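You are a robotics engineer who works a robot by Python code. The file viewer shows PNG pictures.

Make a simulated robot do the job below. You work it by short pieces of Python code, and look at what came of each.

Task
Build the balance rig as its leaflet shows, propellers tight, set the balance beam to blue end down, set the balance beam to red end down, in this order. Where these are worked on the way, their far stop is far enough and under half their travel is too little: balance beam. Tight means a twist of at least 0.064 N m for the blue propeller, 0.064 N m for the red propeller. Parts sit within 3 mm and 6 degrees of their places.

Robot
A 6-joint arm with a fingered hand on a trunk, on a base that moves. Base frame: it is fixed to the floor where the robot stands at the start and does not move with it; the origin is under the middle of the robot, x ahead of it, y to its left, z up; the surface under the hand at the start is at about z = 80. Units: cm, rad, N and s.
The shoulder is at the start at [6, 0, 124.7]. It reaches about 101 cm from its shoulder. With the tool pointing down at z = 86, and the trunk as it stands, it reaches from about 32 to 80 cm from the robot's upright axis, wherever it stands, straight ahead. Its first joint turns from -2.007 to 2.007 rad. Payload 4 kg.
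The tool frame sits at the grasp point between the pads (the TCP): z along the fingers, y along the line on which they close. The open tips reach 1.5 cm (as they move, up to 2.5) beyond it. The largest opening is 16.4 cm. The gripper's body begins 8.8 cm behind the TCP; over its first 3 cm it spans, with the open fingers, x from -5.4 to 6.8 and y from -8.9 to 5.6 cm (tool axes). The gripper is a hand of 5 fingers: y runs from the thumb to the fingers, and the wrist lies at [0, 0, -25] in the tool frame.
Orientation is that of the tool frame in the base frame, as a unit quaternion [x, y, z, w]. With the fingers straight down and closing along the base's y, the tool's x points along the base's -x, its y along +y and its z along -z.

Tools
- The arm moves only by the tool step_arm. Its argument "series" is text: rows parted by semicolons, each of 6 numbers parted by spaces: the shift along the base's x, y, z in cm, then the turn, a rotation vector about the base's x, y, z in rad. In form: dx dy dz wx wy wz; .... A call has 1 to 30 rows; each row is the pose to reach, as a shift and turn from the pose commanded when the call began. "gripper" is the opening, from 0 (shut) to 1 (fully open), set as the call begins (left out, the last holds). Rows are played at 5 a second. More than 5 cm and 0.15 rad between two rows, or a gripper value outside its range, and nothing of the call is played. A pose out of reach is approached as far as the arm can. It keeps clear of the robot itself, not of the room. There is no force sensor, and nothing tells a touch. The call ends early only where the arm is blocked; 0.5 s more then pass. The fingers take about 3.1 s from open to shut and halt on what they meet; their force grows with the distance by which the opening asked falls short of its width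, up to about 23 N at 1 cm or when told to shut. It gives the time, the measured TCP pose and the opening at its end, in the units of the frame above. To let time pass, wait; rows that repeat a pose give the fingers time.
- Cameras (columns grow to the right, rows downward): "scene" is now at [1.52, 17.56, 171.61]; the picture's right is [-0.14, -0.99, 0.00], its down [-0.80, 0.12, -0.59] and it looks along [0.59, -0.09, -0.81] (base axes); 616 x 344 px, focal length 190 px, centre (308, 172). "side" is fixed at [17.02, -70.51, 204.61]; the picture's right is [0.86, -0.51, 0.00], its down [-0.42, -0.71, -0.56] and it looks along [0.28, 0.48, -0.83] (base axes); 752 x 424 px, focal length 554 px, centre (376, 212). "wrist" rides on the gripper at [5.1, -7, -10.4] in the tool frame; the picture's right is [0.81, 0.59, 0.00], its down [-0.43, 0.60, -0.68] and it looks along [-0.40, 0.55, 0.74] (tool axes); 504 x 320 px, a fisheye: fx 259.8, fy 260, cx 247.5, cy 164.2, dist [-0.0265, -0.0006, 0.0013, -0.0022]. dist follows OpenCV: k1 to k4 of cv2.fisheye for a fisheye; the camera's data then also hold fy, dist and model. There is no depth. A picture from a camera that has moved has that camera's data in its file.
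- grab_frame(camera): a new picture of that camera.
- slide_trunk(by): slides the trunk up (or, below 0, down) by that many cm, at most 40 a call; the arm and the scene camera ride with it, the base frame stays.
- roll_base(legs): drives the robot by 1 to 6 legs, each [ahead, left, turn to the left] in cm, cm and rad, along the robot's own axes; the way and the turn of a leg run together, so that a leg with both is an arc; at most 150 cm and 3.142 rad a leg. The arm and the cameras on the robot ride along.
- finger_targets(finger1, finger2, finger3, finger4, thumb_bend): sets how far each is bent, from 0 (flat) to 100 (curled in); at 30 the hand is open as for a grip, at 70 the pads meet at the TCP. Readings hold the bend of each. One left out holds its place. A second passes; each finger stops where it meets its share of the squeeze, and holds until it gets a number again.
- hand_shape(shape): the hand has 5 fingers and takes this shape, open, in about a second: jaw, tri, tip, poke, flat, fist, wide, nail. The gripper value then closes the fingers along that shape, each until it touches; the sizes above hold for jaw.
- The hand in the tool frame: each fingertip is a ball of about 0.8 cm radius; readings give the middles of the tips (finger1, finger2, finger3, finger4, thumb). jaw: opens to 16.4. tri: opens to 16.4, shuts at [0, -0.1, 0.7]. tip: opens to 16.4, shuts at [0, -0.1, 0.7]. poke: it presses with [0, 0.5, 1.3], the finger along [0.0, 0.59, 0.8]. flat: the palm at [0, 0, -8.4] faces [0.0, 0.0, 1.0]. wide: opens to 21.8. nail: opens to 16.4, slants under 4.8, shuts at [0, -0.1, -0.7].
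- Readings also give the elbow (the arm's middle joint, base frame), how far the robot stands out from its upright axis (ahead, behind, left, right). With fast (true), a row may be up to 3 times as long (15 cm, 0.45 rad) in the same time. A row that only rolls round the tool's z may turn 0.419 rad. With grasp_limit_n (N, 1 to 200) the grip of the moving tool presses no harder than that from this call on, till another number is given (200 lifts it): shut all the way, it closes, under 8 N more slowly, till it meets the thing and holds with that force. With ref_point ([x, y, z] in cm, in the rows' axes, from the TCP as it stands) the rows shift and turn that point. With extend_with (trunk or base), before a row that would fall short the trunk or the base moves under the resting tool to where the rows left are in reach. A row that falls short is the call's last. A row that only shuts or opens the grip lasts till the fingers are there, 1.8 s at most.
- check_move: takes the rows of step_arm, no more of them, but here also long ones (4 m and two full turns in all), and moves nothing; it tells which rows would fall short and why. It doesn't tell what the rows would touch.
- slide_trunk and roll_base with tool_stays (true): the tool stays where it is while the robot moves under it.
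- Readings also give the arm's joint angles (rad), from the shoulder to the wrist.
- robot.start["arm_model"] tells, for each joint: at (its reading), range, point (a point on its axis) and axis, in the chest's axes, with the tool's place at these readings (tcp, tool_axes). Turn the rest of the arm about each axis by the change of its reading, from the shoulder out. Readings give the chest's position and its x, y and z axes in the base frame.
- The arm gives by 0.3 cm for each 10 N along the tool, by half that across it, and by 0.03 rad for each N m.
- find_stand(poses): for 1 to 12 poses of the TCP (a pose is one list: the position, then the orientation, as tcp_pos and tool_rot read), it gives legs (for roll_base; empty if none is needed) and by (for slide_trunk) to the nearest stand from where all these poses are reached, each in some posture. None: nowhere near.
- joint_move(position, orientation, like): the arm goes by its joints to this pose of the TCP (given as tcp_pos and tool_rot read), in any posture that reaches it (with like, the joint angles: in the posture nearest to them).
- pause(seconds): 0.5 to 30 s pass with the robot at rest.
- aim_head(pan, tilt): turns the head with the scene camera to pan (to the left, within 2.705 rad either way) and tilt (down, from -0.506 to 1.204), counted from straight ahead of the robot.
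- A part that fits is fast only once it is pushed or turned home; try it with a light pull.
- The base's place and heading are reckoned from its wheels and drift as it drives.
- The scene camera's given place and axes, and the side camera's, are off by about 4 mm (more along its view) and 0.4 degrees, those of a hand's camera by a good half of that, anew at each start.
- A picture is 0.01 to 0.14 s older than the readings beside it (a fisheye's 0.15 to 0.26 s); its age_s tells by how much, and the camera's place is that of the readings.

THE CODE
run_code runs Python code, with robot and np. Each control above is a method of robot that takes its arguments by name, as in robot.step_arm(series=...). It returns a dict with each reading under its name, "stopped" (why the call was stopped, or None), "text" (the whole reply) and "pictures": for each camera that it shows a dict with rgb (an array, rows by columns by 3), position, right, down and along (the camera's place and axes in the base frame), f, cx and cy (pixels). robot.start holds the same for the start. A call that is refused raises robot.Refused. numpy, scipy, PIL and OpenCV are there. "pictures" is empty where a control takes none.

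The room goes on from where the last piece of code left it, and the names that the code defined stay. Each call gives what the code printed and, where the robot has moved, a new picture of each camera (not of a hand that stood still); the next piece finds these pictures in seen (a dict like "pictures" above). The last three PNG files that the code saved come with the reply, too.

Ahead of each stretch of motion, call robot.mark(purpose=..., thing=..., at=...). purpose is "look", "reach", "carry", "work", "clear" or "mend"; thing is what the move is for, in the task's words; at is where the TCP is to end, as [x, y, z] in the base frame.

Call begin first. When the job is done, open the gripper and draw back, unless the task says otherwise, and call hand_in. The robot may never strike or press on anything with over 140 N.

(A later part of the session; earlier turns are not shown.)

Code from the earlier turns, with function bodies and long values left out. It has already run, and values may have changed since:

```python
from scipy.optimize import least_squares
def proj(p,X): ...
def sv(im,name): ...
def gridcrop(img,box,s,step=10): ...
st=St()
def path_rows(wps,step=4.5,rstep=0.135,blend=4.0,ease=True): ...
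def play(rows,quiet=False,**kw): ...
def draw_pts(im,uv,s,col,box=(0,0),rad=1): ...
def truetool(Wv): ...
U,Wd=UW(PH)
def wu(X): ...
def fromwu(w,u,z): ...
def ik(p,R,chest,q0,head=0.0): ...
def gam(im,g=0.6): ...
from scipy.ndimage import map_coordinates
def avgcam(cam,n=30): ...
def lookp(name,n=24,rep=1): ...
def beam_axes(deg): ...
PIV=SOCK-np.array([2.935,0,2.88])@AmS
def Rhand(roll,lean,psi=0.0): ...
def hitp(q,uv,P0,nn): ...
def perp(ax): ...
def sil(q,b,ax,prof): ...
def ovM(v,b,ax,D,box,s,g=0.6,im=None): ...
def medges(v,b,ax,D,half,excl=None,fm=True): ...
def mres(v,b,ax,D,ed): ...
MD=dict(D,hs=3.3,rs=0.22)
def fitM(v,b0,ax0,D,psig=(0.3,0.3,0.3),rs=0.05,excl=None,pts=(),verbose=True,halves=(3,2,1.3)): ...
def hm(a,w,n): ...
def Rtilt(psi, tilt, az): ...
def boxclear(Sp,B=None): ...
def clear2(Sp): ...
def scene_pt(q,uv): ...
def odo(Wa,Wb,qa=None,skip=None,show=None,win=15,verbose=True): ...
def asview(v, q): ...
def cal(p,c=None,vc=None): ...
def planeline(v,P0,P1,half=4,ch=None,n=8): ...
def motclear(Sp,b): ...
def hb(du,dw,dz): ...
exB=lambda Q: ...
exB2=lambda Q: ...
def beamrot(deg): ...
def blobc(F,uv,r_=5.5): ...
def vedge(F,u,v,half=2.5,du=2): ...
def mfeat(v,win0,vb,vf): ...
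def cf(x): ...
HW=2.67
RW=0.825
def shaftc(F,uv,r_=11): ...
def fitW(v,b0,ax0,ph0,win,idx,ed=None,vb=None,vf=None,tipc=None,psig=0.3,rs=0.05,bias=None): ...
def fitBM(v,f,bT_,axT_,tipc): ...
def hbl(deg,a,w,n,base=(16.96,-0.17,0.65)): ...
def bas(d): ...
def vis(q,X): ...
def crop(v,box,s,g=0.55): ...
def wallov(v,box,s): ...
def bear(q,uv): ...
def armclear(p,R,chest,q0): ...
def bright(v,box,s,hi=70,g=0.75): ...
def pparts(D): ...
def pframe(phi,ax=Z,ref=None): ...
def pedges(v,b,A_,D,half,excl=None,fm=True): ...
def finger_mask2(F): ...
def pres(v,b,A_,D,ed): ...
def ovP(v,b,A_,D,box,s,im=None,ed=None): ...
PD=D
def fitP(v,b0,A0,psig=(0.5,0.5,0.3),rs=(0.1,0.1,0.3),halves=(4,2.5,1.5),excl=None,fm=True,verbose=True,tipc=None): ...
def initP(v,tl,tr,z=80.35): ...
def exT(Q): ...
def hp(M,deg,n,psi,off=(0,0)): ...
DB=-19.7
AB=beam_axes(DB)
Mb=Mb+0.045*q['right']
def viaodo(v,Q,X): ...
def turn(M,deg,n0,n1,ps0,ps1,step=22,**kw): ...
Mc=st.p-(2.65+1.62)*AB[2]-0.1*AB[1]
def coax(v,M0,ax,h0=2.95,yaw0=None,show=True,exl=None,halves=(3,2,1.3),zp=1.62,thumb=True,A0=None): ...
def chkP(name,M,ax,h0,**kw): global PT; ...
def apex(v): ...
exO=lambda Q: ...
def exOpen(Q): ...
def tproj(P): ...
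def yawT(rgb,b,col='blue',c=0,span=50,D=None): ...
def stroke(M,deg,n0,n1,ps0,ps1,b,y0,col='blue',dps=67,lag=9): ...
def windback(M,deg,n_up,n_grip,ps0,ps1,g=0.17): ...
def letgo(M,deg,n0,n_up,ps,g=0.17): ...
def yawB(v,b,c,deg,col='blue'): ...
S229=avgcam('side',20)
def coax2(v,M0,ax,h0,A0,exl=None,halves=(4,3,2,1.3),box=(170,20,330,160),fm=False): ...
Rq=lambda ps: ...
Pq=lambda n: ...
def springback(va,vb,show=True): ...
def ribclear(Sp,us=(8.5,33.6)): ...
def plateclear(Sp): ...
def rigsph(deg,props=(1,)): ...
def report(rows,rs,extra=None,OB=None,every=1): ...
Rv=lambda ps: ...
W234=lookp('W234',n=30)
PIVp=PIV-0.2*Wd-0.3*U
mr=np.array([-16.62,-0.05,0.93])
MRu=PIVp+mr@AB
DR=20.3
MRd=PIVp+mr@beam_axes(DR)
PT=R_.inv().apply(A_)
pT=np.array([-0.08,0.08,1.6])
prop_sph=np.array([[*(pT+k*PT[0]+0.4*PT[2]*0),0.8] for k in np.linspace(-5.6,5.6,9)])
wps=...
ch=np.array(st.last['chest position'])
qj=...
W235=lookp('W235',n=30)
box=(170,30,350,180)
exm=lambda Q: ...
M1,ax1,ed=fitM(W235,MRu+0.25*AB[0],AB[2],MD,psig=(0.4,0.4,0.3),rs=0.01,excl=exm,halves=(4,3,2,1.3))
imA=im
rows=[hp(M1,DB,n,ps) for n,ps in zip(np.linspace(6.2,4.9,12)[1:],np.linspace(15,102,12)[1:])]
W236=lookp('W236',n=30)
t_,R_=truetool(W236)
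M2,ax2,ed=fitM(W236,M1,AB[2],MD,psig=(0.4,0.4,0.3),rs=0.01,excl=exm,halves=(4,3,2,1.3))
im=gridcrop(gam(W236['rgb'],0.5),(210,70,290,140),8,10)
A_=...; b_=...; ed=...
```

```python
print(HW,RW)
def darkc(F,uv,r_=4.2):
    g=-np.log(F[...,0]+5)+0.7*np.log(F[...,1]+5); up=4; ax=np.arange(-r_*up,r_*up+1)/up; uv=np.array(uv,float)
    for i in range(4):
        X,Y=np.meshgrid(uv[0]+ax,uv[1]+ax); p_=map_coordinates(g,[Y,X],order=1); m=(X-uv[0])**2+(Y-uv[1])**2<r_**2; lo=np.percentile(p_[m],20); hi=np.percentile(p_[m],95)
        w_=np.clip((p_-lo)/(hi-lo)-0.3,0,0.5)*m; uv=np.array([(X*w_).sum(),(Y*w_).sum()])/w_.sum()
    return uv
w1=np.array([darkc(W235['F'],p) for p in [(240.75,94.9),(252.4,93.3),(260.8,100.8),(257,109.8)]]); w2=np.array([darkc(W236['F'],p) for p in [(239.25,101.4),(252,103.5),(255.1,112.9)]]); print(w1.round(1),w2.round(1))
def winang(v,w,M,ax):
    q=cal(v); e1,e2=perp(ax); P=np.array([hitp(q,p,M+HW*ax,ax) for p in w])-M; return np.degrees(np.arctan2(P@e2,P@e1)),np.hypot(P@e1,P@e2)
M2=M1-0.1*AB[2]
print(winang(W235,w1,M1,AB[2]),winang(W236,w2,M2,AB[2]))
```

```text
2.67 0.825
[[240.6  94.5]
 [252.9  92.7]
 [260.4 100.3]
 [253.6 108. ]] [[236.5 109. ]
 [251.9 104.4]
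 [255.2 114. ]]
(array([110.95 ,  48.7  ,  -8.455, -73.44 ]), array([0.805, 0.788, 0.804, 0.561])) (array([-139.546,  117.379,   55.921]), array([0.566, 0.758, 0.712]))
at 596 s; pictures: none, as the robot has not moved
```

```python
def darkR(F,uv,r_=3.6):
    g=-F[...,0]; up=4; ax=np.arange(-r_*up,r_*up+1)/up; uv=np.array(uv,float)
    for i in range(3):
        X,Y=np.meshgrid(uv[0]+ax,uv[1]+ax); p_=map_coordinates(g,[Y,X],order=1); m=(X-uv[0])**2+(Y-uv[1])**2<r_**2
        A=np.c_[np.ones(m.sum()),X[m]-uv[0],Y[m]-uv[1]]; rim=((X-uv[0])**2+(Y-uv[1])**2)[m]>(0.8*r_)**2; c=np.linalg.lstsq(A[rim],p_[m][rim],rcond=None)[0]; d=p_[m]-A@c
        w_=np.clip(d/d.max()-0.3,0,0.5); uv=np.array([(X[m]*w_).sum(),(Y[m]*w_).sum()])/w_.sum()
    return uv
w1=np.array([darkR(W235['F'],(240.75,94.9),4.5),(252.6,93.0),(260.6,100.5)]); w2=np.array([darkR(W236['F'],(239.25,101.4),4.5),darkR(W236['F'],(252,103.5),4.5)]); print(w1,w2)
e1,e2=perp(AB[2])
a1=np.radians([110,50,-10]); a2=np.radians([170,110])
ed1=medges(W235,M1,AB[2],MD,1.5,exm,fm=False)
M2=M1-0.15*AB[2]; ed2=medges(W236,M2,AB[2],MD,2.5,lambda Q:exm(Q)|((Q[:,0]>262)&(Q[:,1]>98)),fm=False)
k=ed2['E'][:,1]>88; ed2['E'],ed2['N'],ed2['w']=ed2['E'][k],ed2['N'][k],ed2['w'][k]
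def fj(x,parts=False):
    out=[]
    for v,w,a,ed,M in((W235,w1,a1,ed1,M1+(x[:3]+x[4:7])@AB),(W236,w2,a2,ed2,M1+x[:3]@AB)):
        q=cal(v); P=M+HW*AB[2]+RW*(np.cos(a+x[3])[:,None]*e1+np.sin(a+x[3])[:,None]*e2)
        out+=[((proj(q,P)-w)/0.4).ravel(),mres(v,M,AB[2],MD,ed)/0.8]
    if parts: return out
    return np.r_[np.concatenate(out),x[4:7]/0.08,x[3]/0.2]
s_=least_squares(fj,np.zeros(7),loss='soft_l1'); sd=np.sqrt(np.diag(np.linalg.inv(s_.jac.T@s_.jac))); print(s_.x.round(3),sd.round(3)); print([o.round(1) for o in fj(s_.x,True)[::2]])
M2=M1+s_.x[:3]@AB; t_,R_=truetool(W236); print('motor foot in tool',R_.inv().apply(M2-t_).round(2),'from pivot',((M2-PIV)@AB.T).round(2),'cmd vs true tool',((t_-st.p)@AB.T).round(2))
im=gridcrop(gam(W236['rgb'],0.5),(210,70,290,140),10,10); ovM(W236,M2,AB[2],MD,(210,70,290,140),10,im=im); draw_pts(im,ed2['E'],10,(255,0,255),(210,70,290,140),2); draw_pts(im,ed2['E2'],10,(255,0,255),(210,70,290,140),2); draw_pts(im,w2,10,(0,255,0),(210,70,290,140),2); sv(im,'a.png')
```

```text
[[240.582  95.087]
 [252.6    93.   ]
 [260.6   100.5  ]] [[239.441 100.823]
 [251.891 103.492]]
[-0.059  0.048 -0.134  0.053  0.068 -0.015  0.137] [0.057 0.032 0.127 0.019 0.063 0.045 0.132]
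[array([-0.5, -0.4, -0.2, -1.5,  0.7, -0.4]), array([0.3, 0.3, 0.8, 0.1])]
motor foot in tool [-0.12  0.04  6.63] from pivot [-16.63  -0.31   0.96] cmd vs true tool [0. 0. 0.]
at 596 s; pictures: a.png
```

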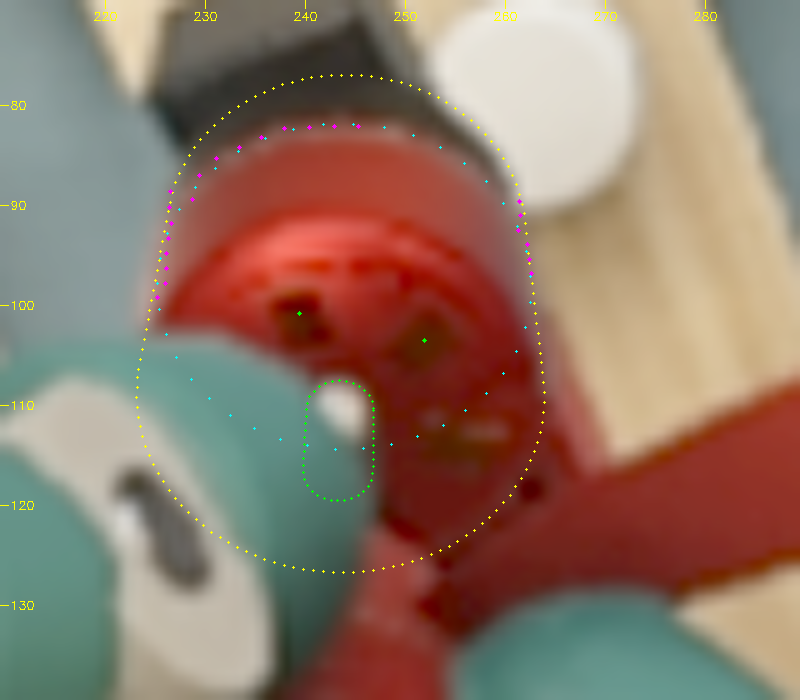

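```python
pT=np.array([-0.14,0.06,1.62])
print(((hp(M2,DB,5.0,102)[0]-st.p)@AB.T).round(2))
r=play([hp(M2,DB,n,102) for n in(4.3,3.7,3.3,3.05)])
W237=lookp('W237',n=30); t_,R_=truetool(W237); print(W237['tips'][[1,2,4]]); S237=avgcam('side',16)
box=(200,70,300,175); im=gridcrop(gam(W237['rgb'],0.5),box,8,10); ovM(W237,M2,AB[2],MD,box,8,im=im); ovP(W237,t_+R_.apply(pT),R_.apply(PT),PD,box,8,im=im); sv(im,'a.png')
sv(np.hstack([gridcrop(gam(x['rgb'],0.7),(245,75,365,160),5,10) for x in (S229,S237)]),'b.png')
```

```text
[-0.05 -0.01 -0.01]
t 596.9 tcp [56.79, 19.59, 103.67] rot [-0.207, 0.963, -0.173, 0.001] open 1.13 stopped None
  err [-0.49   0.241  0.222] rot err(mrad) [-3.559 -1.984  3.23 ] joints [-0.429, 0.112, 0.0, 2.468, -0.536, 0.709, -1.136]
  bend [17.0, 69.0, 68.0, 27.0, 67.0] tips [[10.05, -3.18, -0.02], [0.74, 0.92, 0.64], [-0.82, 1.02, 0.56], [-8.98, -2.96, 0.5], [-0.01, -1.31, 0.6]]
camtool err [-0.481  0.143  0.243] [-3.456  0.807  3.522]
t 597.4 err [-0.49  0.25  0.23] in beam [ 0.24 -0.43  0.34] bend [17.0, 69.0, 68.0, 27.0, 67.0] open 1.13
[[ 0.74  0.92  0.64]
 [-0.82  1.02  0.56]
 [-0.01 -1.31  0.6 ]]
at 597 s; pictures: scene, wrist, side, a.png, b.png
```

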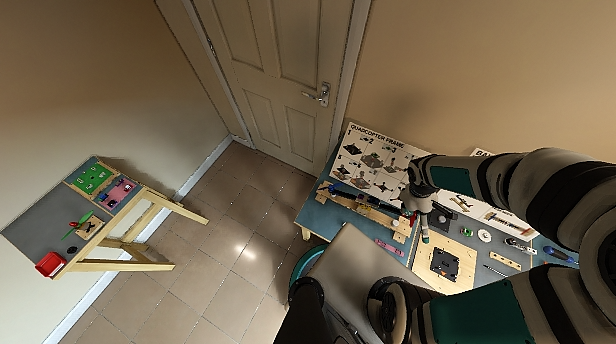

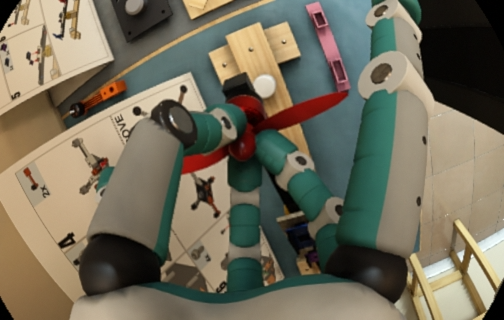

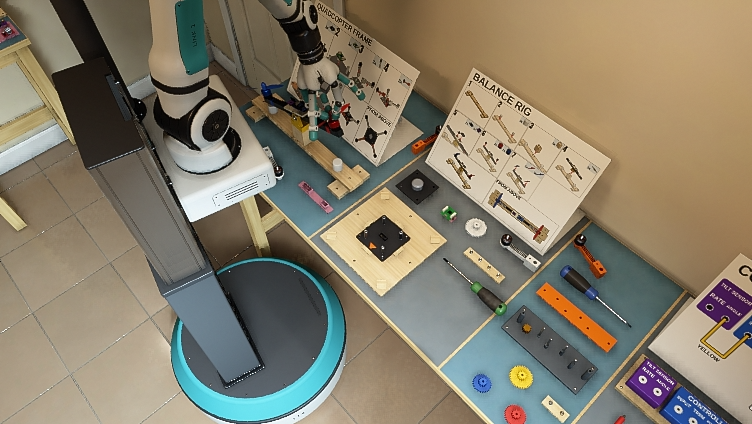

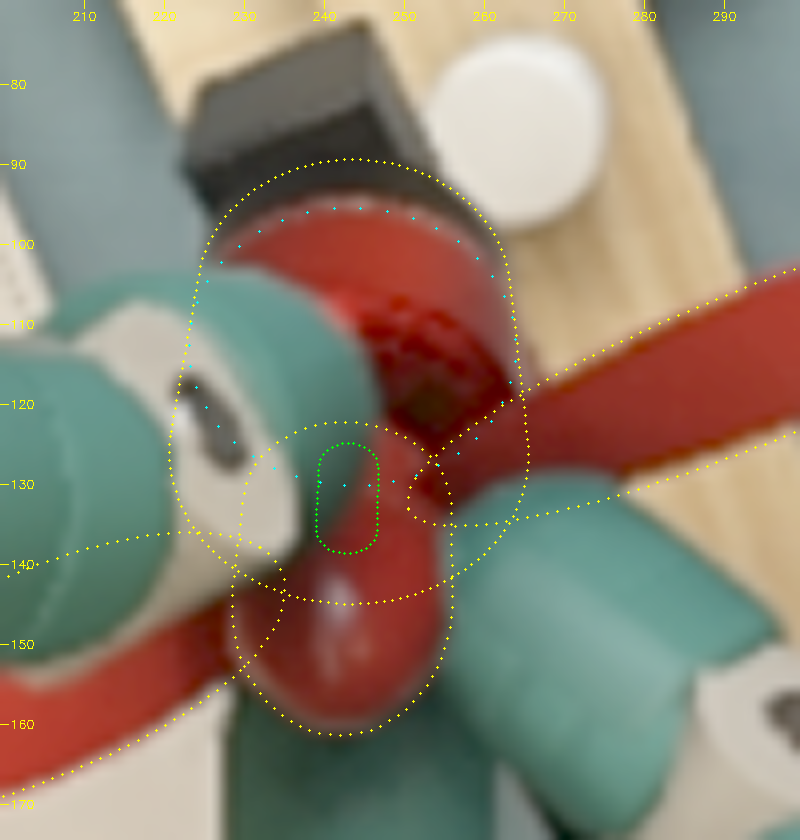

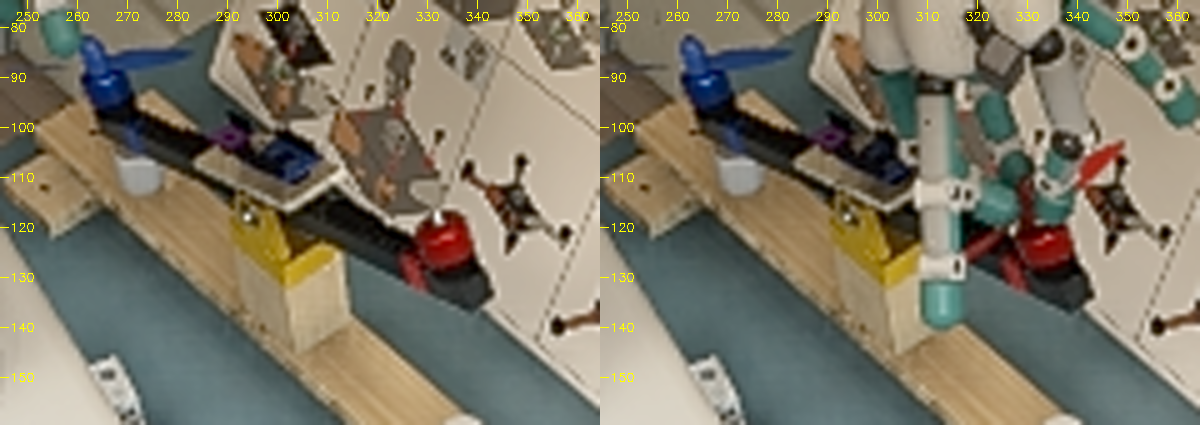

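```python
PIVr=PIV+0.05*U; m2=(M2-PIVr)@AB.T
Mof=lambda d:PIVr+m2@beam_axes(d)
ds=[-19.2,-17.5,-14.5,-11,-7,-3,1,5,9,12.5,15.5,17.7,19.0,19.5]
rows=[hp(Mof(d),d,2.9,102+4*(d+19.7)/39.2) for d in ds]
report(rows,[9.6,1.3,1.3,9.6,1.3],extra=prop_sph,every=4)
r=play(rows)
W238=lookp('W238',n=30); t_,R_=truetool(W238); print(W238['tips'][[1,2,4]],(W238['err']@beam_axes(20).T).round(2)); S238=avgcam('side',16)
AR=beam_axes(DR)
box=(200,70,300,175); im=gridcrop(gam(W238['rgb'],0.5),box,8,10); ovM(W238,Mof(DR),AR[2],MD,box,8,im=im); ovP(W238,t_+R_.apply(pT),R_.apply(PT),PD,box,8,im=im); sv(im,'a.png')
sv(gridcrop(gam(S238['rgb'],0.7),(235,50,385,205),6,10),'b.png')
```

```text
0 [ 60.1   6.8 103.2] True wall 30.2 quad 10.8 rib 11.1 plate 20.8 tab 20.7 | arm 35.5 27.5 | rig  q [-0.4  -0.53  0.69 -1.16]
4 [ 60.1   4.8 100. ] True wall 30.1 quad 9.1 rib 10.0 plate 17.7 tab 17.5 | arm 36.2 26.6 | rig  q [-0.18 -0.26  0.5  -1.6 ]
8 [60.1  3.4 95.3] True wall 30.1 quad 6.7 rib 8.4 plate 13.4 tab 13.1 | arm 35.5 23.4 | rig  q [ 0.07  0.37  0.43 -2.45]
12 [60.1  3.2 92.2] True wall 30.1 quad 5.2 rib 7.1 plate 10.7 tab 9.4 | arm 35.0 21.3 | rig  q [ 0.19  0.67  0.51 -2.87]
13 [60.1  3.2 92.1] True wall 30.1 quad 5.1 rib 7.1 plate 10.6 tab 9.2 | arm 35.0 21.2 | rig  q [ 0.2   0.68  0.51 -2.89]
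t 600.5 tcp [57.62, 15.74, 92.23] rot [-0.243, 0.955, 0.168, 0.006] open 1.22 stopped None
  err [-0.45   0.05   0.169] rot err(mrad) [-1.96  -2.331  7.753] joints [0.185, 0.501, 0.0, 2.374, 0.682, 0.504, -2.902]
  bend [17.0, 69.0, 68.0, 27.0, 67.0] tips [[10.05, -3.18, -0.02], [0.74, 0.92, 0.64], [-0.82, 1.02, 0.56], [-8.98, -2.96, 0.5], [-0.01, -1.31, 0.6]]
camtool err [-0.305  0.094  0.185] [-2.5   -0.386  8.054]
t 601.0 err [-0.45  0.05  0.2 ] in beam [ 0.06 -0.43  0.24] bend [17.0, 69.0, 68.0, 27.0, 67.0] open 1.22
[[ 0.74  0.92  0.64]
 [-0.82  1.02  0.56]
 [-0.01 -1.31  0.6 ]] [ 0.2  -0.43  0.14]
at 601 s; pictures: scene, wrist, side, a.png, b.png
```

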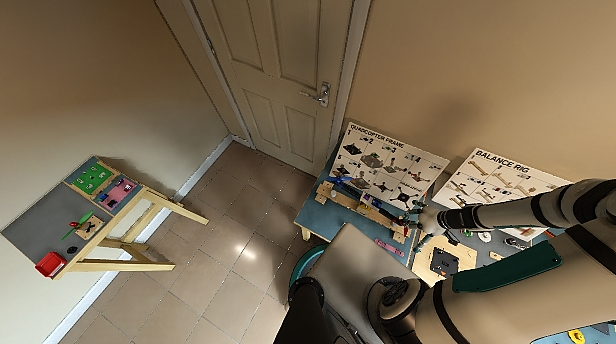

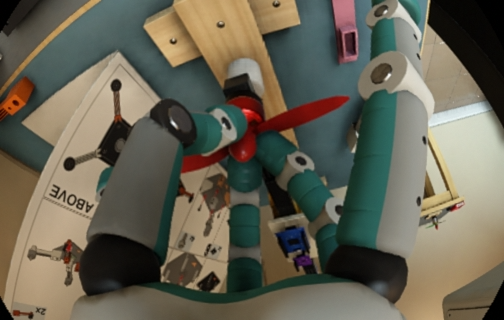

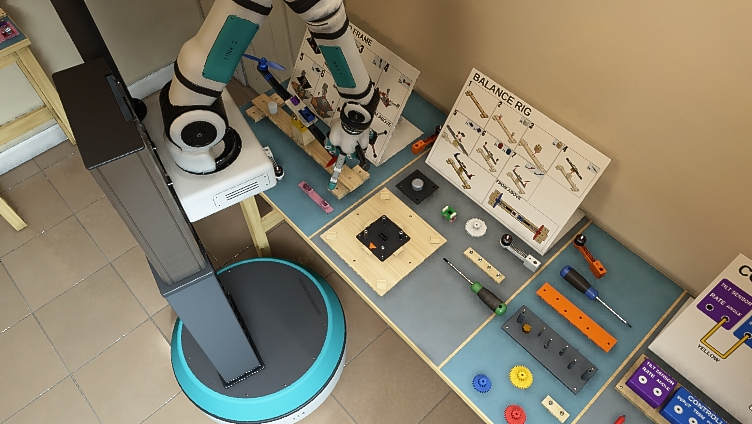

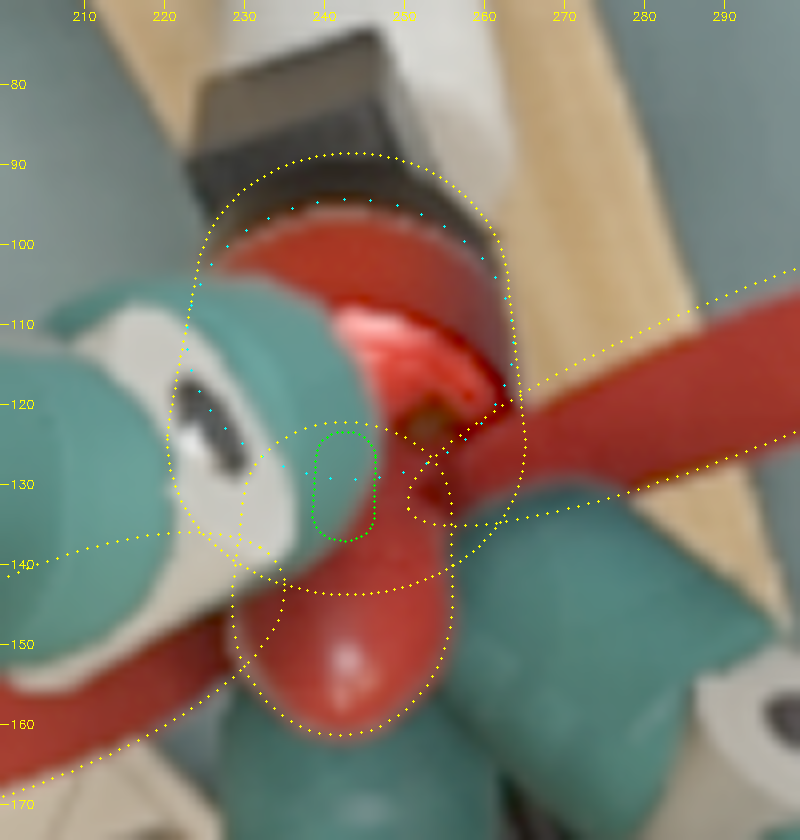

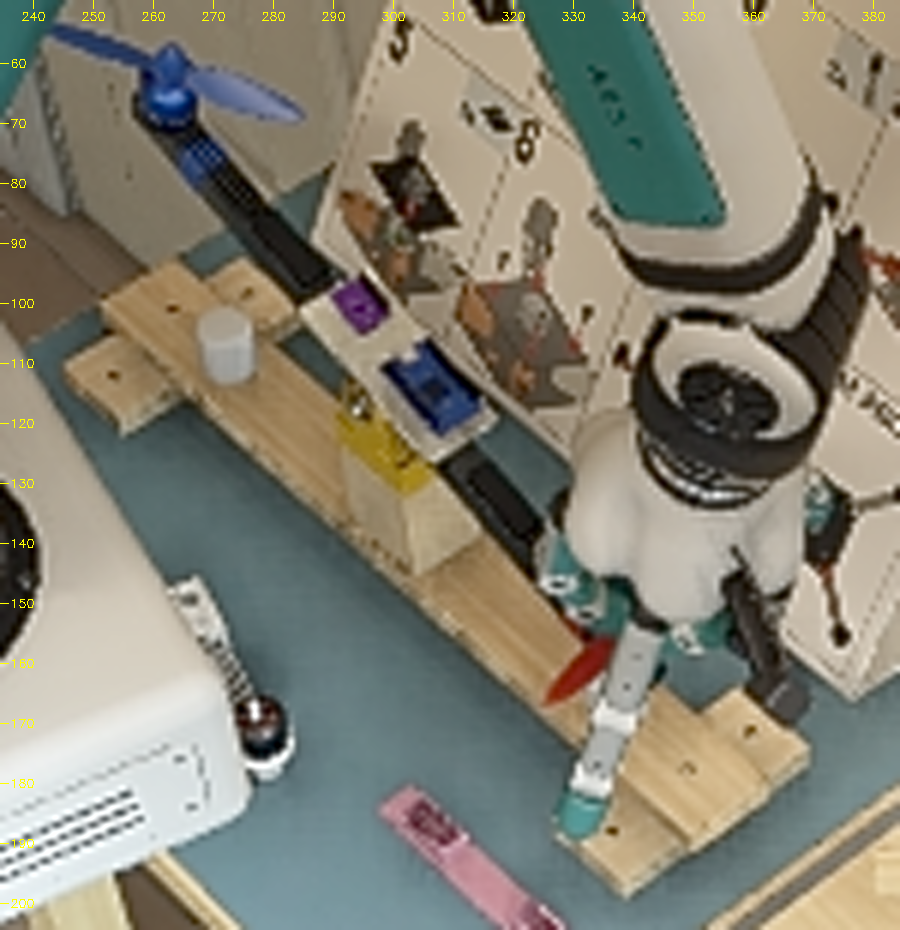

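```python
Mr=Mof(DR)
robot.mark(purpose='work',thing='red propeller',at=list(np.round(Mr+(2.6+1.62)*AR[2],1)))
r=play(turn(Mr,DR,2.9,2.75,106,106),quiet=True); print(((np.array(r['tcp_pos'])-st.p)@AR.T).round(2),r['joint angles'])
W239=lookp('W239',n=20); print(W239['tips'][[1,2,4]],(W239['err']@AR.T).round(2),apex(W239),apex(W238),apex(W237),yawT(W239['rgb'],pT,'red',c=8))
box=(200,70,300,175); sv(np.hstack([gridcrop(gam(x['rgb'],0.5),box,6,10) for x in(W238,W239)]),'a.png')
```

```text
[ 0.11 -0.5   0.11] [0.192, 0.513, 0.0, 2.368, 0.702, 0.511, -2.927]
camtool err [-0.422 -0.086  0.313] [-2.72  -2.603  6.918]
t 602.1 err [-0.5  -0.04  0.15] in beam [ 0.01 -0.5   0.16] bend [17.0, 69.0, 68.0, 27.0, 67.0] open 1.22
[[ 0.74  0.92  0.64]
 [-0.82  1.02  0.56]
 [-0.01 -1.31  0.6 ]] [ 0.11 -0.5   0.12] [ 95.4 160.9  65.5] [ 95.4 160.9  65.5] [ 94.3 160.9  66.6] (np.float64(9.5), 0.603)
at 602 s; pictures: scene, wrist, side, a.png
```

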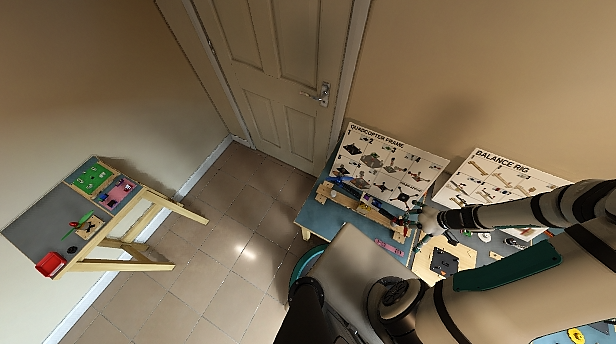

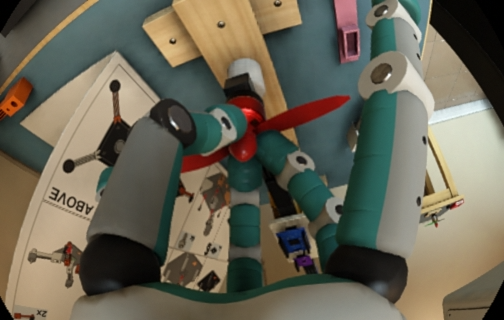

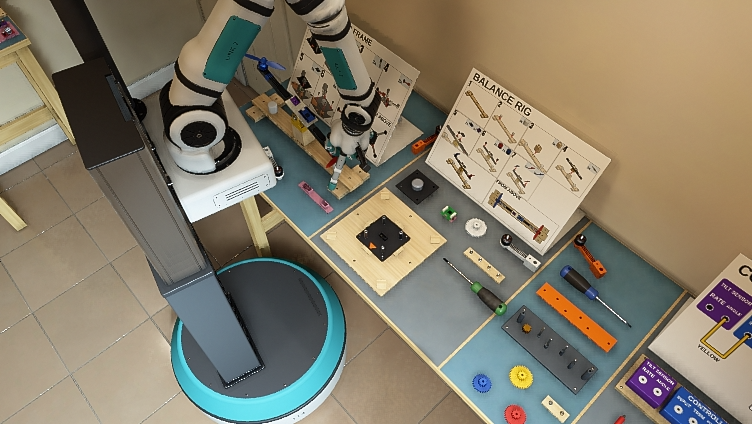

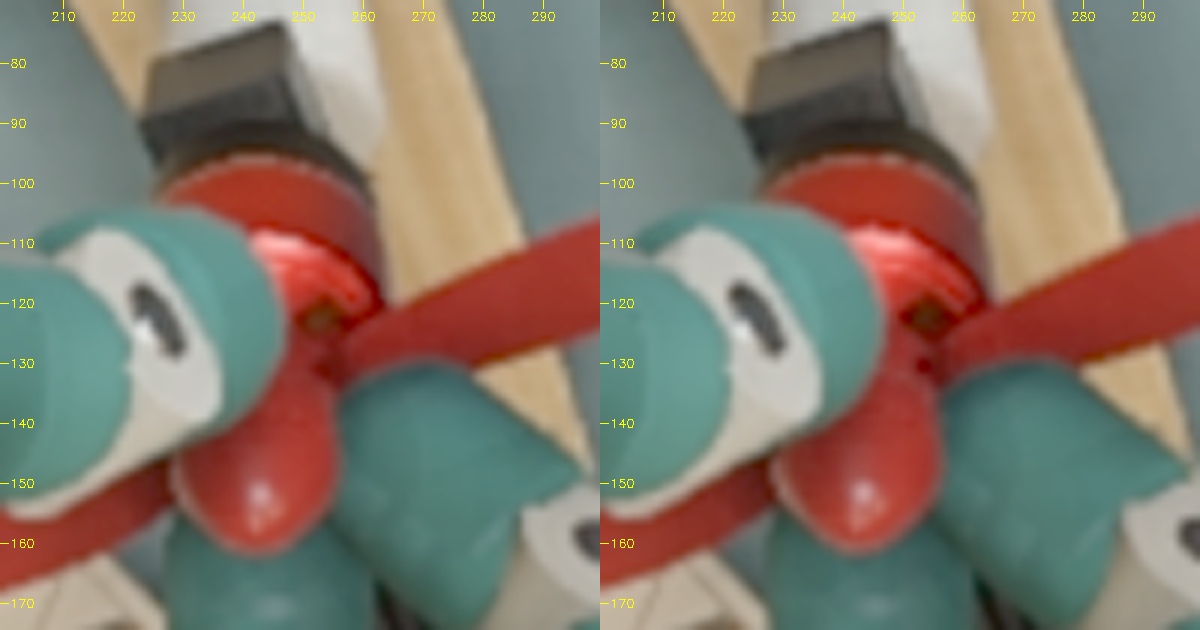

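```python
r=play(turn(Mr,DR,2.75,2.5,106,102)+turn(Mr,DR,2.5,2.42,102,16),quiet=True); print(((np.array(r['tcp_pos'])-st.p)@AR.T).round(2),r['joint angles'],r['stopped'])
W240=lookp('W240',n=20); print(W240['tips'][[1,2,4]],(W240['err']@AR.T).round(2),apex(W240),yawT(W240['rgb'],pT,'red',c=8))
box=(200,70,300,175); sv(np.hstack([gridcrop(gam(x['rgb'],0.5),box,6,10) for x in(W239,W240)]),'a.png')
```

```text
[ 0.17 -0.37  0.4 ] [0.19, 0.518, 0.0, 2.365, 0.71, 0.51, -1.358] None
camtool err [-0.35  -0.143  0.562] [-0.656 -2.691  3.723]
t 604.2 err [-0.37 -0.05  0.45] in beam [-0.14 -0.37  0.43] bend [17.0, 69.0, 68.0, 27.0, 67.0] open 1.18
[[ 0.86  0.77  0.61]
 [-0.62  0.96  0.56]
 [-0.01 -1.31  0.6 ]] [ 0.18 -0.37  0.42] [ 95.4 159.6  64.2] (np.float64(6.5), 0.531)
at 604 s; pictures: scene, wrist, side, a.png
```

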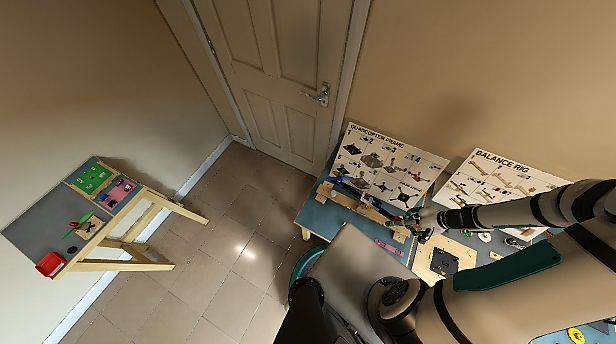

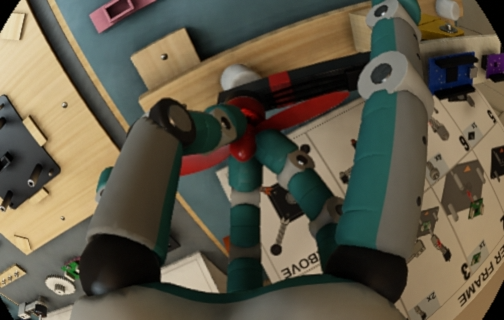

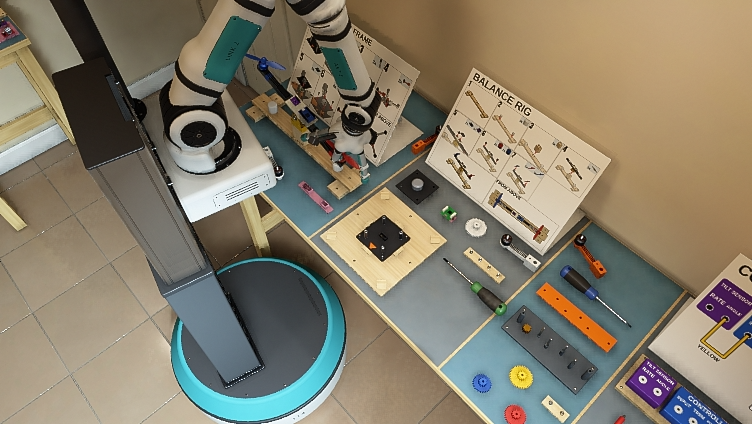

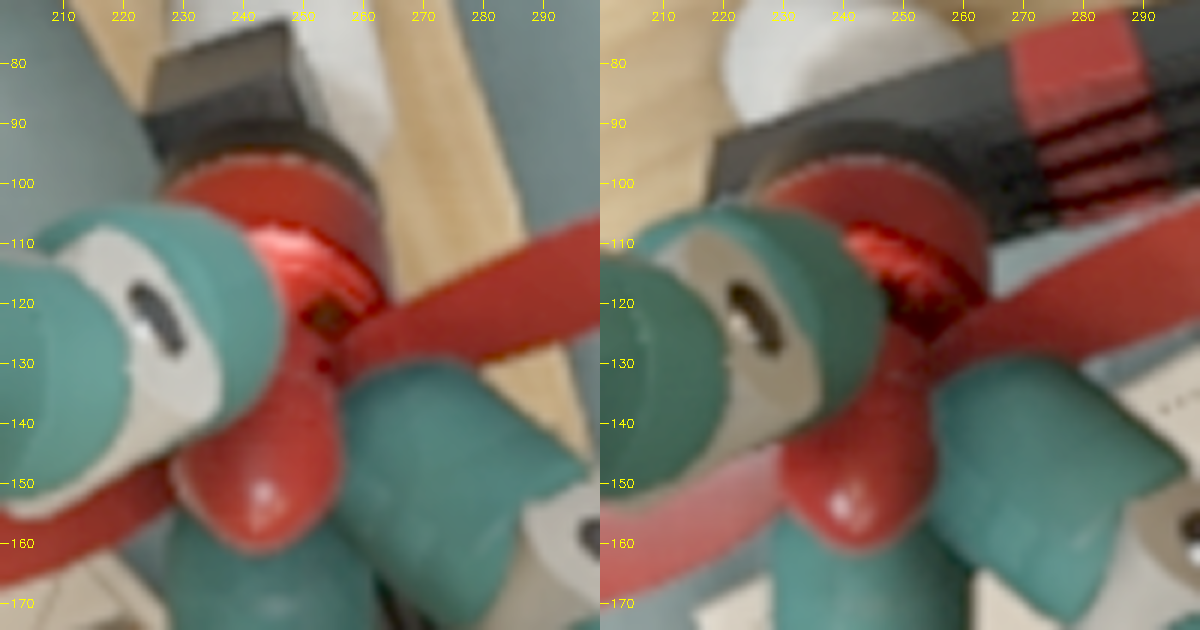

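```python
r=play(turn(Mr,DR,2.42,2.42,16,-230,step=23),quiet=True); print(((np.array(r['tcp_pos'])-st.p)@AR.T).round(2),r['joint angles'],r['stopped'])
W241=lookp('W241',n=20); print(W241['tips'][[1,2,4]],(W241['err']@AR.T).round(2),apex(W241),yawT(W241['rgb'],pT,'red',c=8)); S241=avgcam('side',16)
r=play(turn(Mr,DR,2.42,2.8,-230,-230)+turn(Mr,DR,2.42,3.2,-230,-230),quiet=True)
W242=lookp('W242',n=20); print(W242['tips'][[1,2,4]],(W242['err']@AR.T).round(2),apex(W242)); S242=avgcam('side',16)
box=(200,70,300,175); sv(np.hstack([gridcrop(gam(x['rgb'],0.5),box,4,10) for x in(W239,W241,W242)]),'a.png')
sv(np.hstack([gridcrop(gam(x['rgb'],0.7),(235,45,325,135),7,10) for x in (S241,S242)]),'b.png')
```

```text
[ 0.04 -0.61  0.42] [0.192, 0.518, 0.0, 2.368, 0.714, 0.506, 2.929] None
camtool err [-0.365 -0.13   0.476] [-3.243 -3.326  3.394]
t 607.3 err [-0.56 -0.23  0.41] in beam [-0.25 -0.6   0.34] bend [17.0, 68.0, 68.0, 27.0, 67.0] open 1.06
[[ 0.66  0.91  0.71]
 [-0.62  0.96  0.56]
 [-0.01 -1.31  0.6 ]] [ 0.04 -0.6   0.43] [ 95.8 160.1  64.3] (np.float64(9.0), 0.553)
camtool err [-0.472  0.118  0.121] [-1.628 -3.983  5.605]
t 608.4 err [-0.5   0.08  0.15] in beam [ 0.12 -0.47  0.2 ] bend [17.0, 68.0, 68.0, 27.0, 67.0] open 1.05
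[[ 0.66  0.91  0.71]
 [-0.78  1.06  0.61]
 [-0.01 -1.31  0.6 ]] [ 0.22 -0.47  0.08] [ 95.4 160.   64.6]
at 608 s; pictures: scene, wrist, side, a.png, b.png
```

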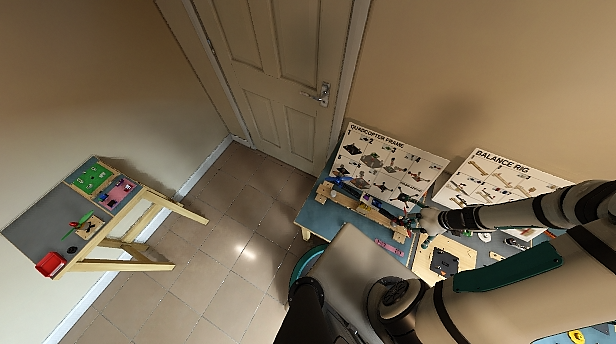

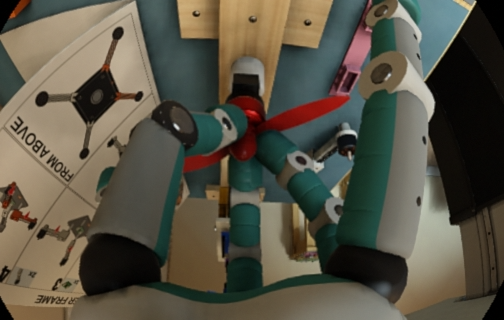

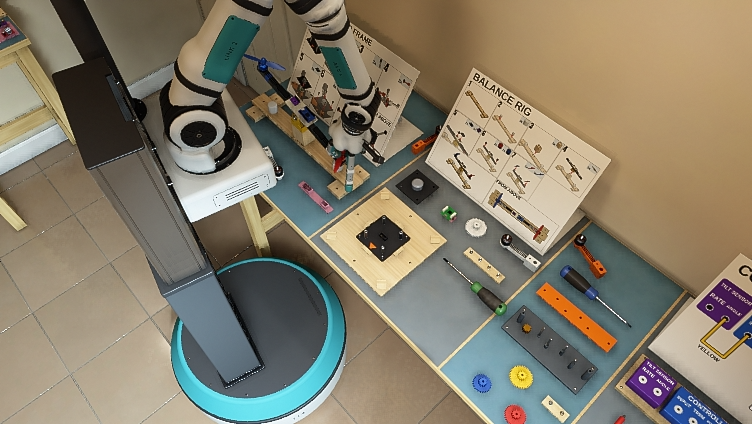

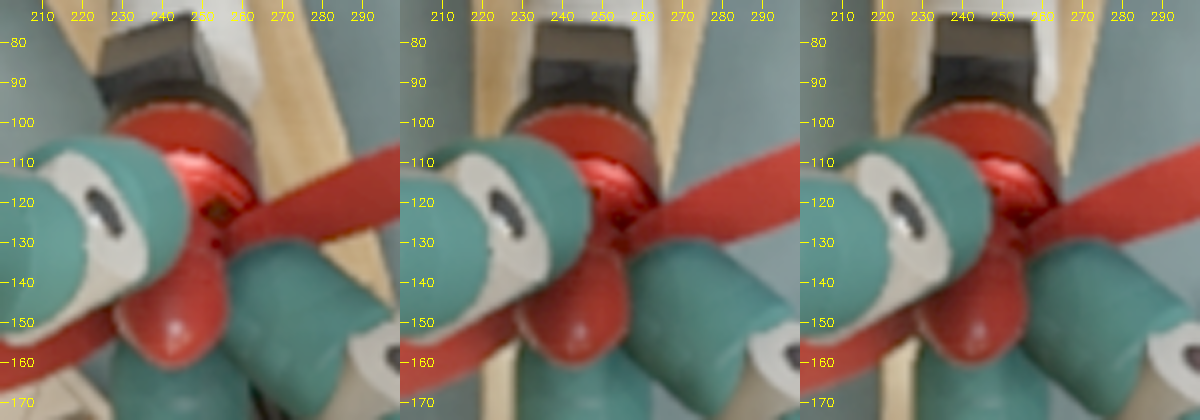

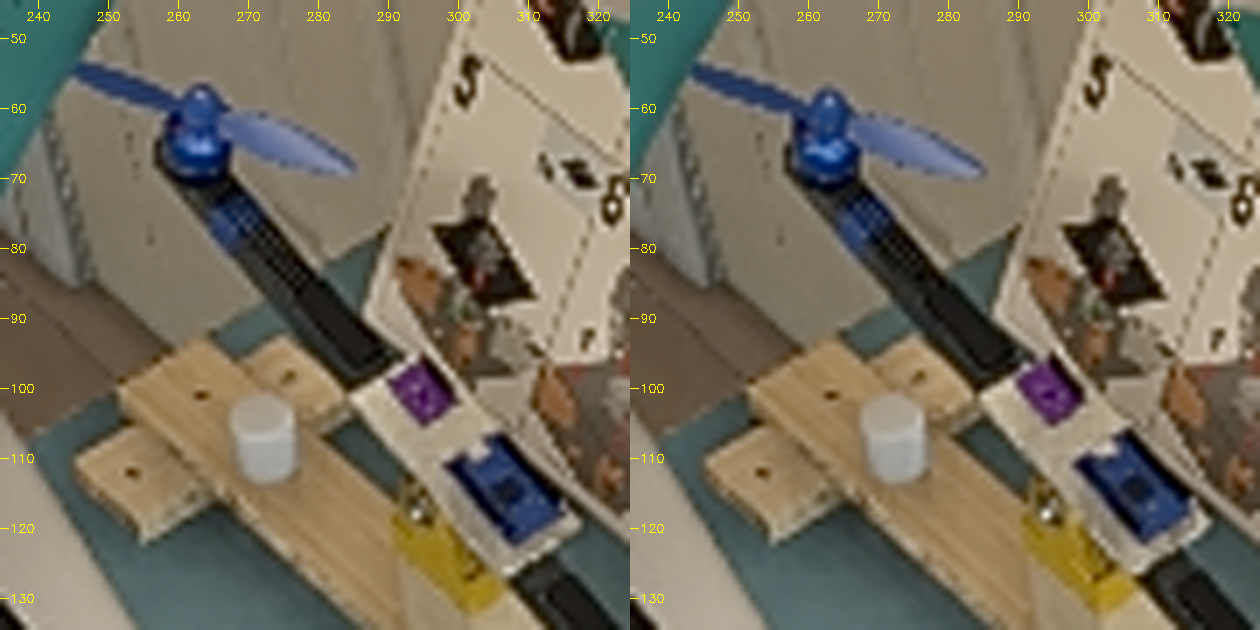

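```python
r=play(turn(Mr,DR,3.2,2.55,-230,-230),quiet=True)
robot.mark(purpose='reach',thing='red propeller',at=list(np.round(Mr+(2.85+1.62)*AR[2],1)))
r=letgo(Mr,DR,2.55,3.9,-230,g=0.2)
W243=lookp('W243',n=30); print((W243['err']@AR.T).round(2),W243['tips'][[1,2,4]].round(2).tolist())
t_,R_=truetool(W243); A_=pframe(0,AR[2],R_.apply([np.cos(np.radians(9)),np.sin(np.radians(9)),0]))
o243=coax2(W243,Mr-0.3*AR[2],AR[2],3.04,A_,exl=exO,box=(170,50,330,170))
```

```text
camtool err [-0.616 -0.019  0.257] [-2.571 -2.95   5.287]
t 610.5 err [-0.47  0.11  0.19] in beam [ 0.12 -0.44  0.25] bend [0.0, 62.0, 62.0, 8.0, 62.0] open 3.28
[ 0.26 -0.43  0.11] [[1.47, 1.96, 0.68], [-1.45, 1.98, 0.72], [0.01, -2.42, 0.65]]
h 3.232 +-0.039 yaw on beam 55.9 M shift [ 0.09  0.11 -0.26] tilt [6.2 0. ] 17 7
at 610 s; pictures: scene, wrist, side, a.png
```

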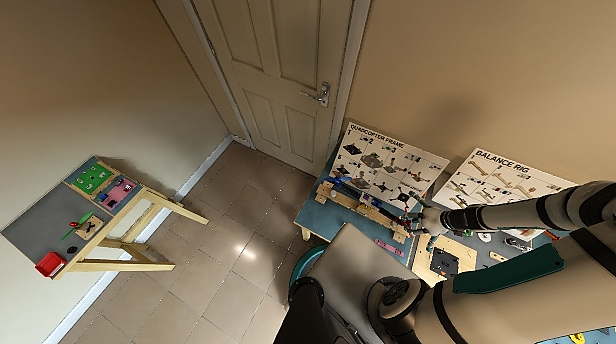

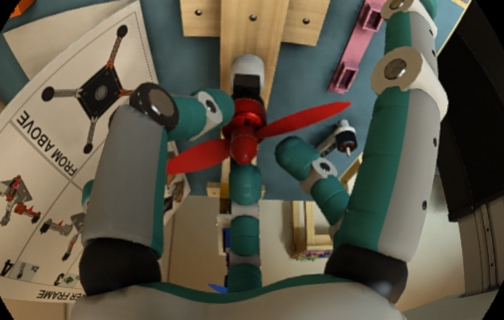

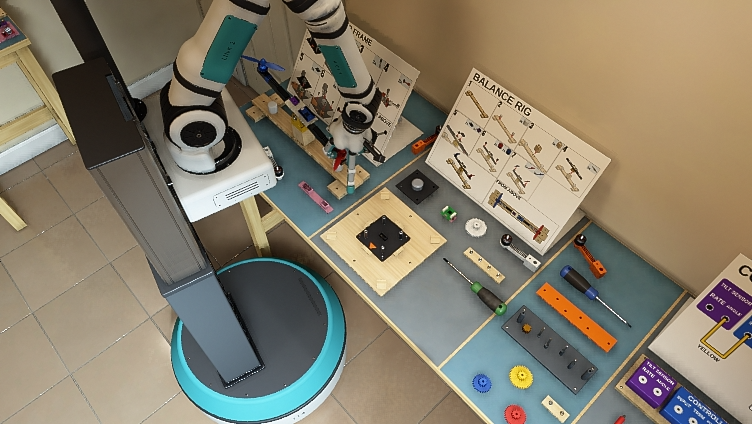

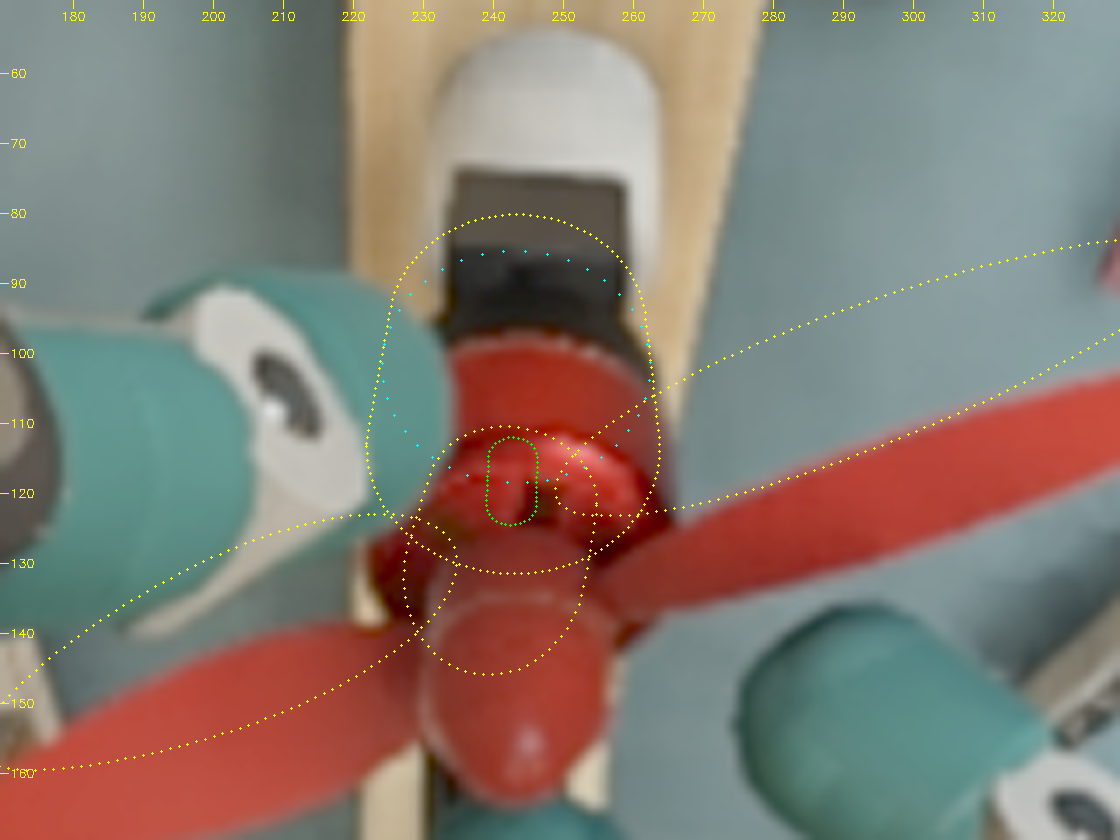

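```python
S243=avgcam('side',16)
sv(np.hstack([gridcrop(gam(x['rgb'],0.7),(235,45,325,135),7,10) for x in (S241,S243)]),'b.png')
for d in (18,17,16):
    Ad=beam_axes(d); q=cal(W243); M=Mof(d)-0.3*Ad[2]; print(d,proj(q,M+(3.04+2.14)*Ad[2]).round(1),sil(q,M,Ad[2],[(1.32,0.87)])[:,1].min().round(1))
d=16.3; Ad=beam_axes(d); A_=pframe(0,Ad[2],R_.apply([np.cos(np.radians(9)),np.sin(np.radians(9)),0]))
o243=coax2(W243,Mof(d)-0.3*Ad[2],Ad[2],3.04,A_,exl=exO,box=(170,60,330,180))
x=o243[0]-PIVr; print(np.degrees(np.arctan2(-x[2],-x@U)),np.degrees(np.arctan2(-(Mr-0.3*AR[2]-PIVr)[2],-(Mr-0.3*AR[2]-PIVr)@U)))
```

```text
18 [[243.5 152.8]] 91.6
17 [[243.2 158. ]] 94.4
16 [[243.  163.3]] 97.4
h 2.967 +-0.017 yaw on beam 59.2 M shift [ 0.04 -0.01  0.03] tilt [-0.9  1.7] 40 12
13.973512586802993 18.094307787500934
at 610 s; pictures: b.png, a.png
```

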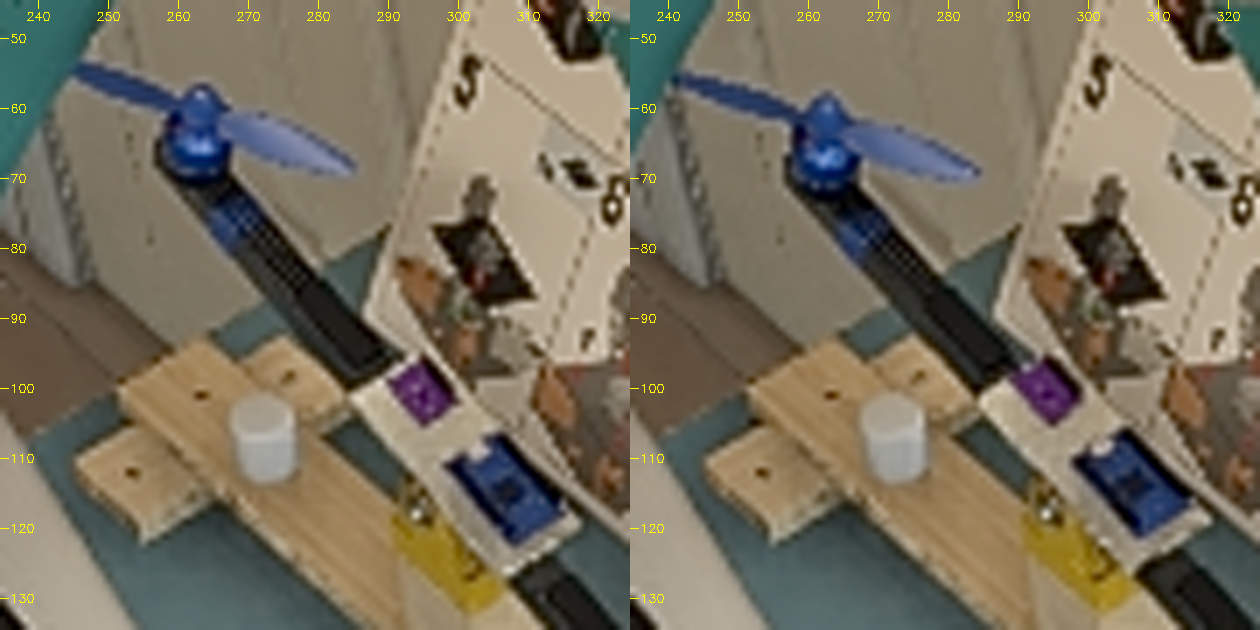

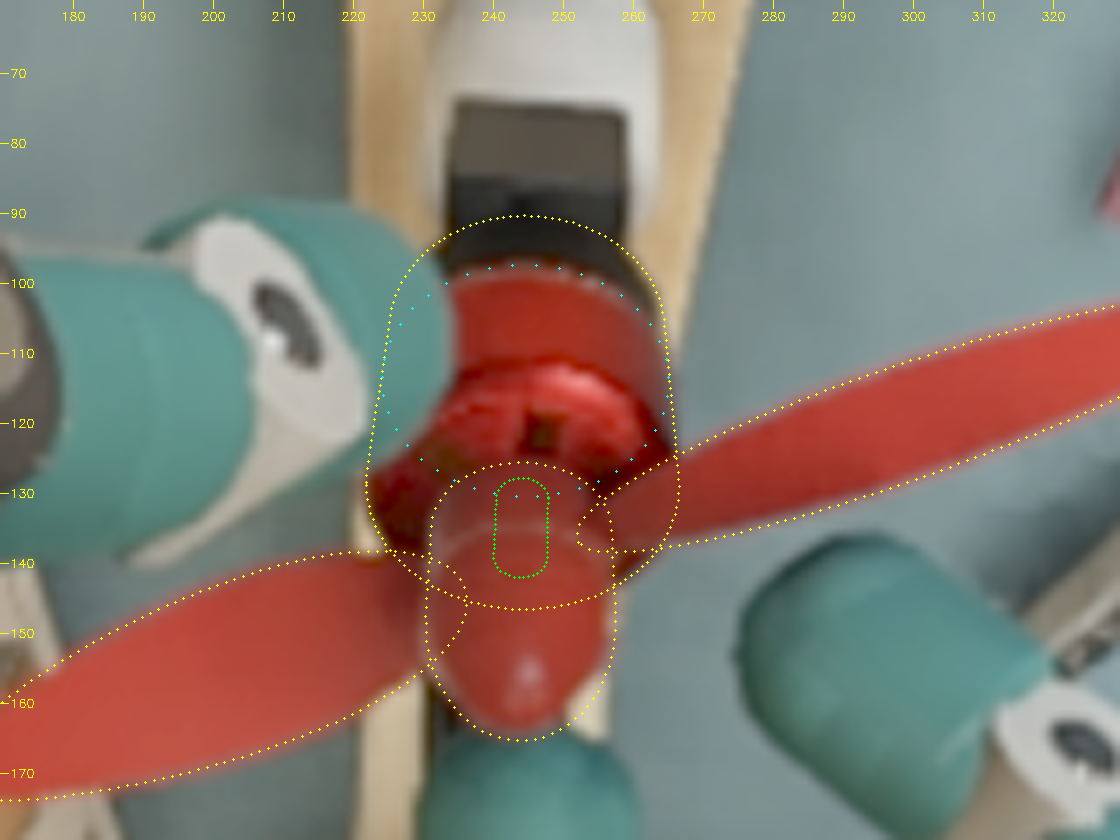

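```python
off=(Mof(16.2)+4.3*beam_axes(16.2)[2])-(Mr+4.3*AR[2]); print((off@AR.T).round(2))
Mo=Mr+off
r=play(turn(Mo,DR,3.3,3.3,-230,-230)+turn(Mo,DR,3.95,3.95,-230,-230),quiet=True)
r=windback(Mo,DR,3.95,2.85,-230,106)
bT=np.array([0.0,0.0,1.9]); y0=yawT(robot.grab_frame(camera='wrist')['pictures']['wrist']['rgb'],bT,'red',c=-15); print(y0)
W244=avgcam('wrist',12); sv(gridcrop(gam(W244['rgb'],0.5),(170,50,330,180),6,10),'a.png')
```

```text
[0.42 0.   1.18]
gripped 1.06 [[0.7, 1.0, 0.74], [-0.67, 0.85, 0.79], [0.01, -1.5, 0.64]] 616.3
(np.float64(-15.5), 0.64)
at 616 s; pictures: scene, wrist, side, a.png
```

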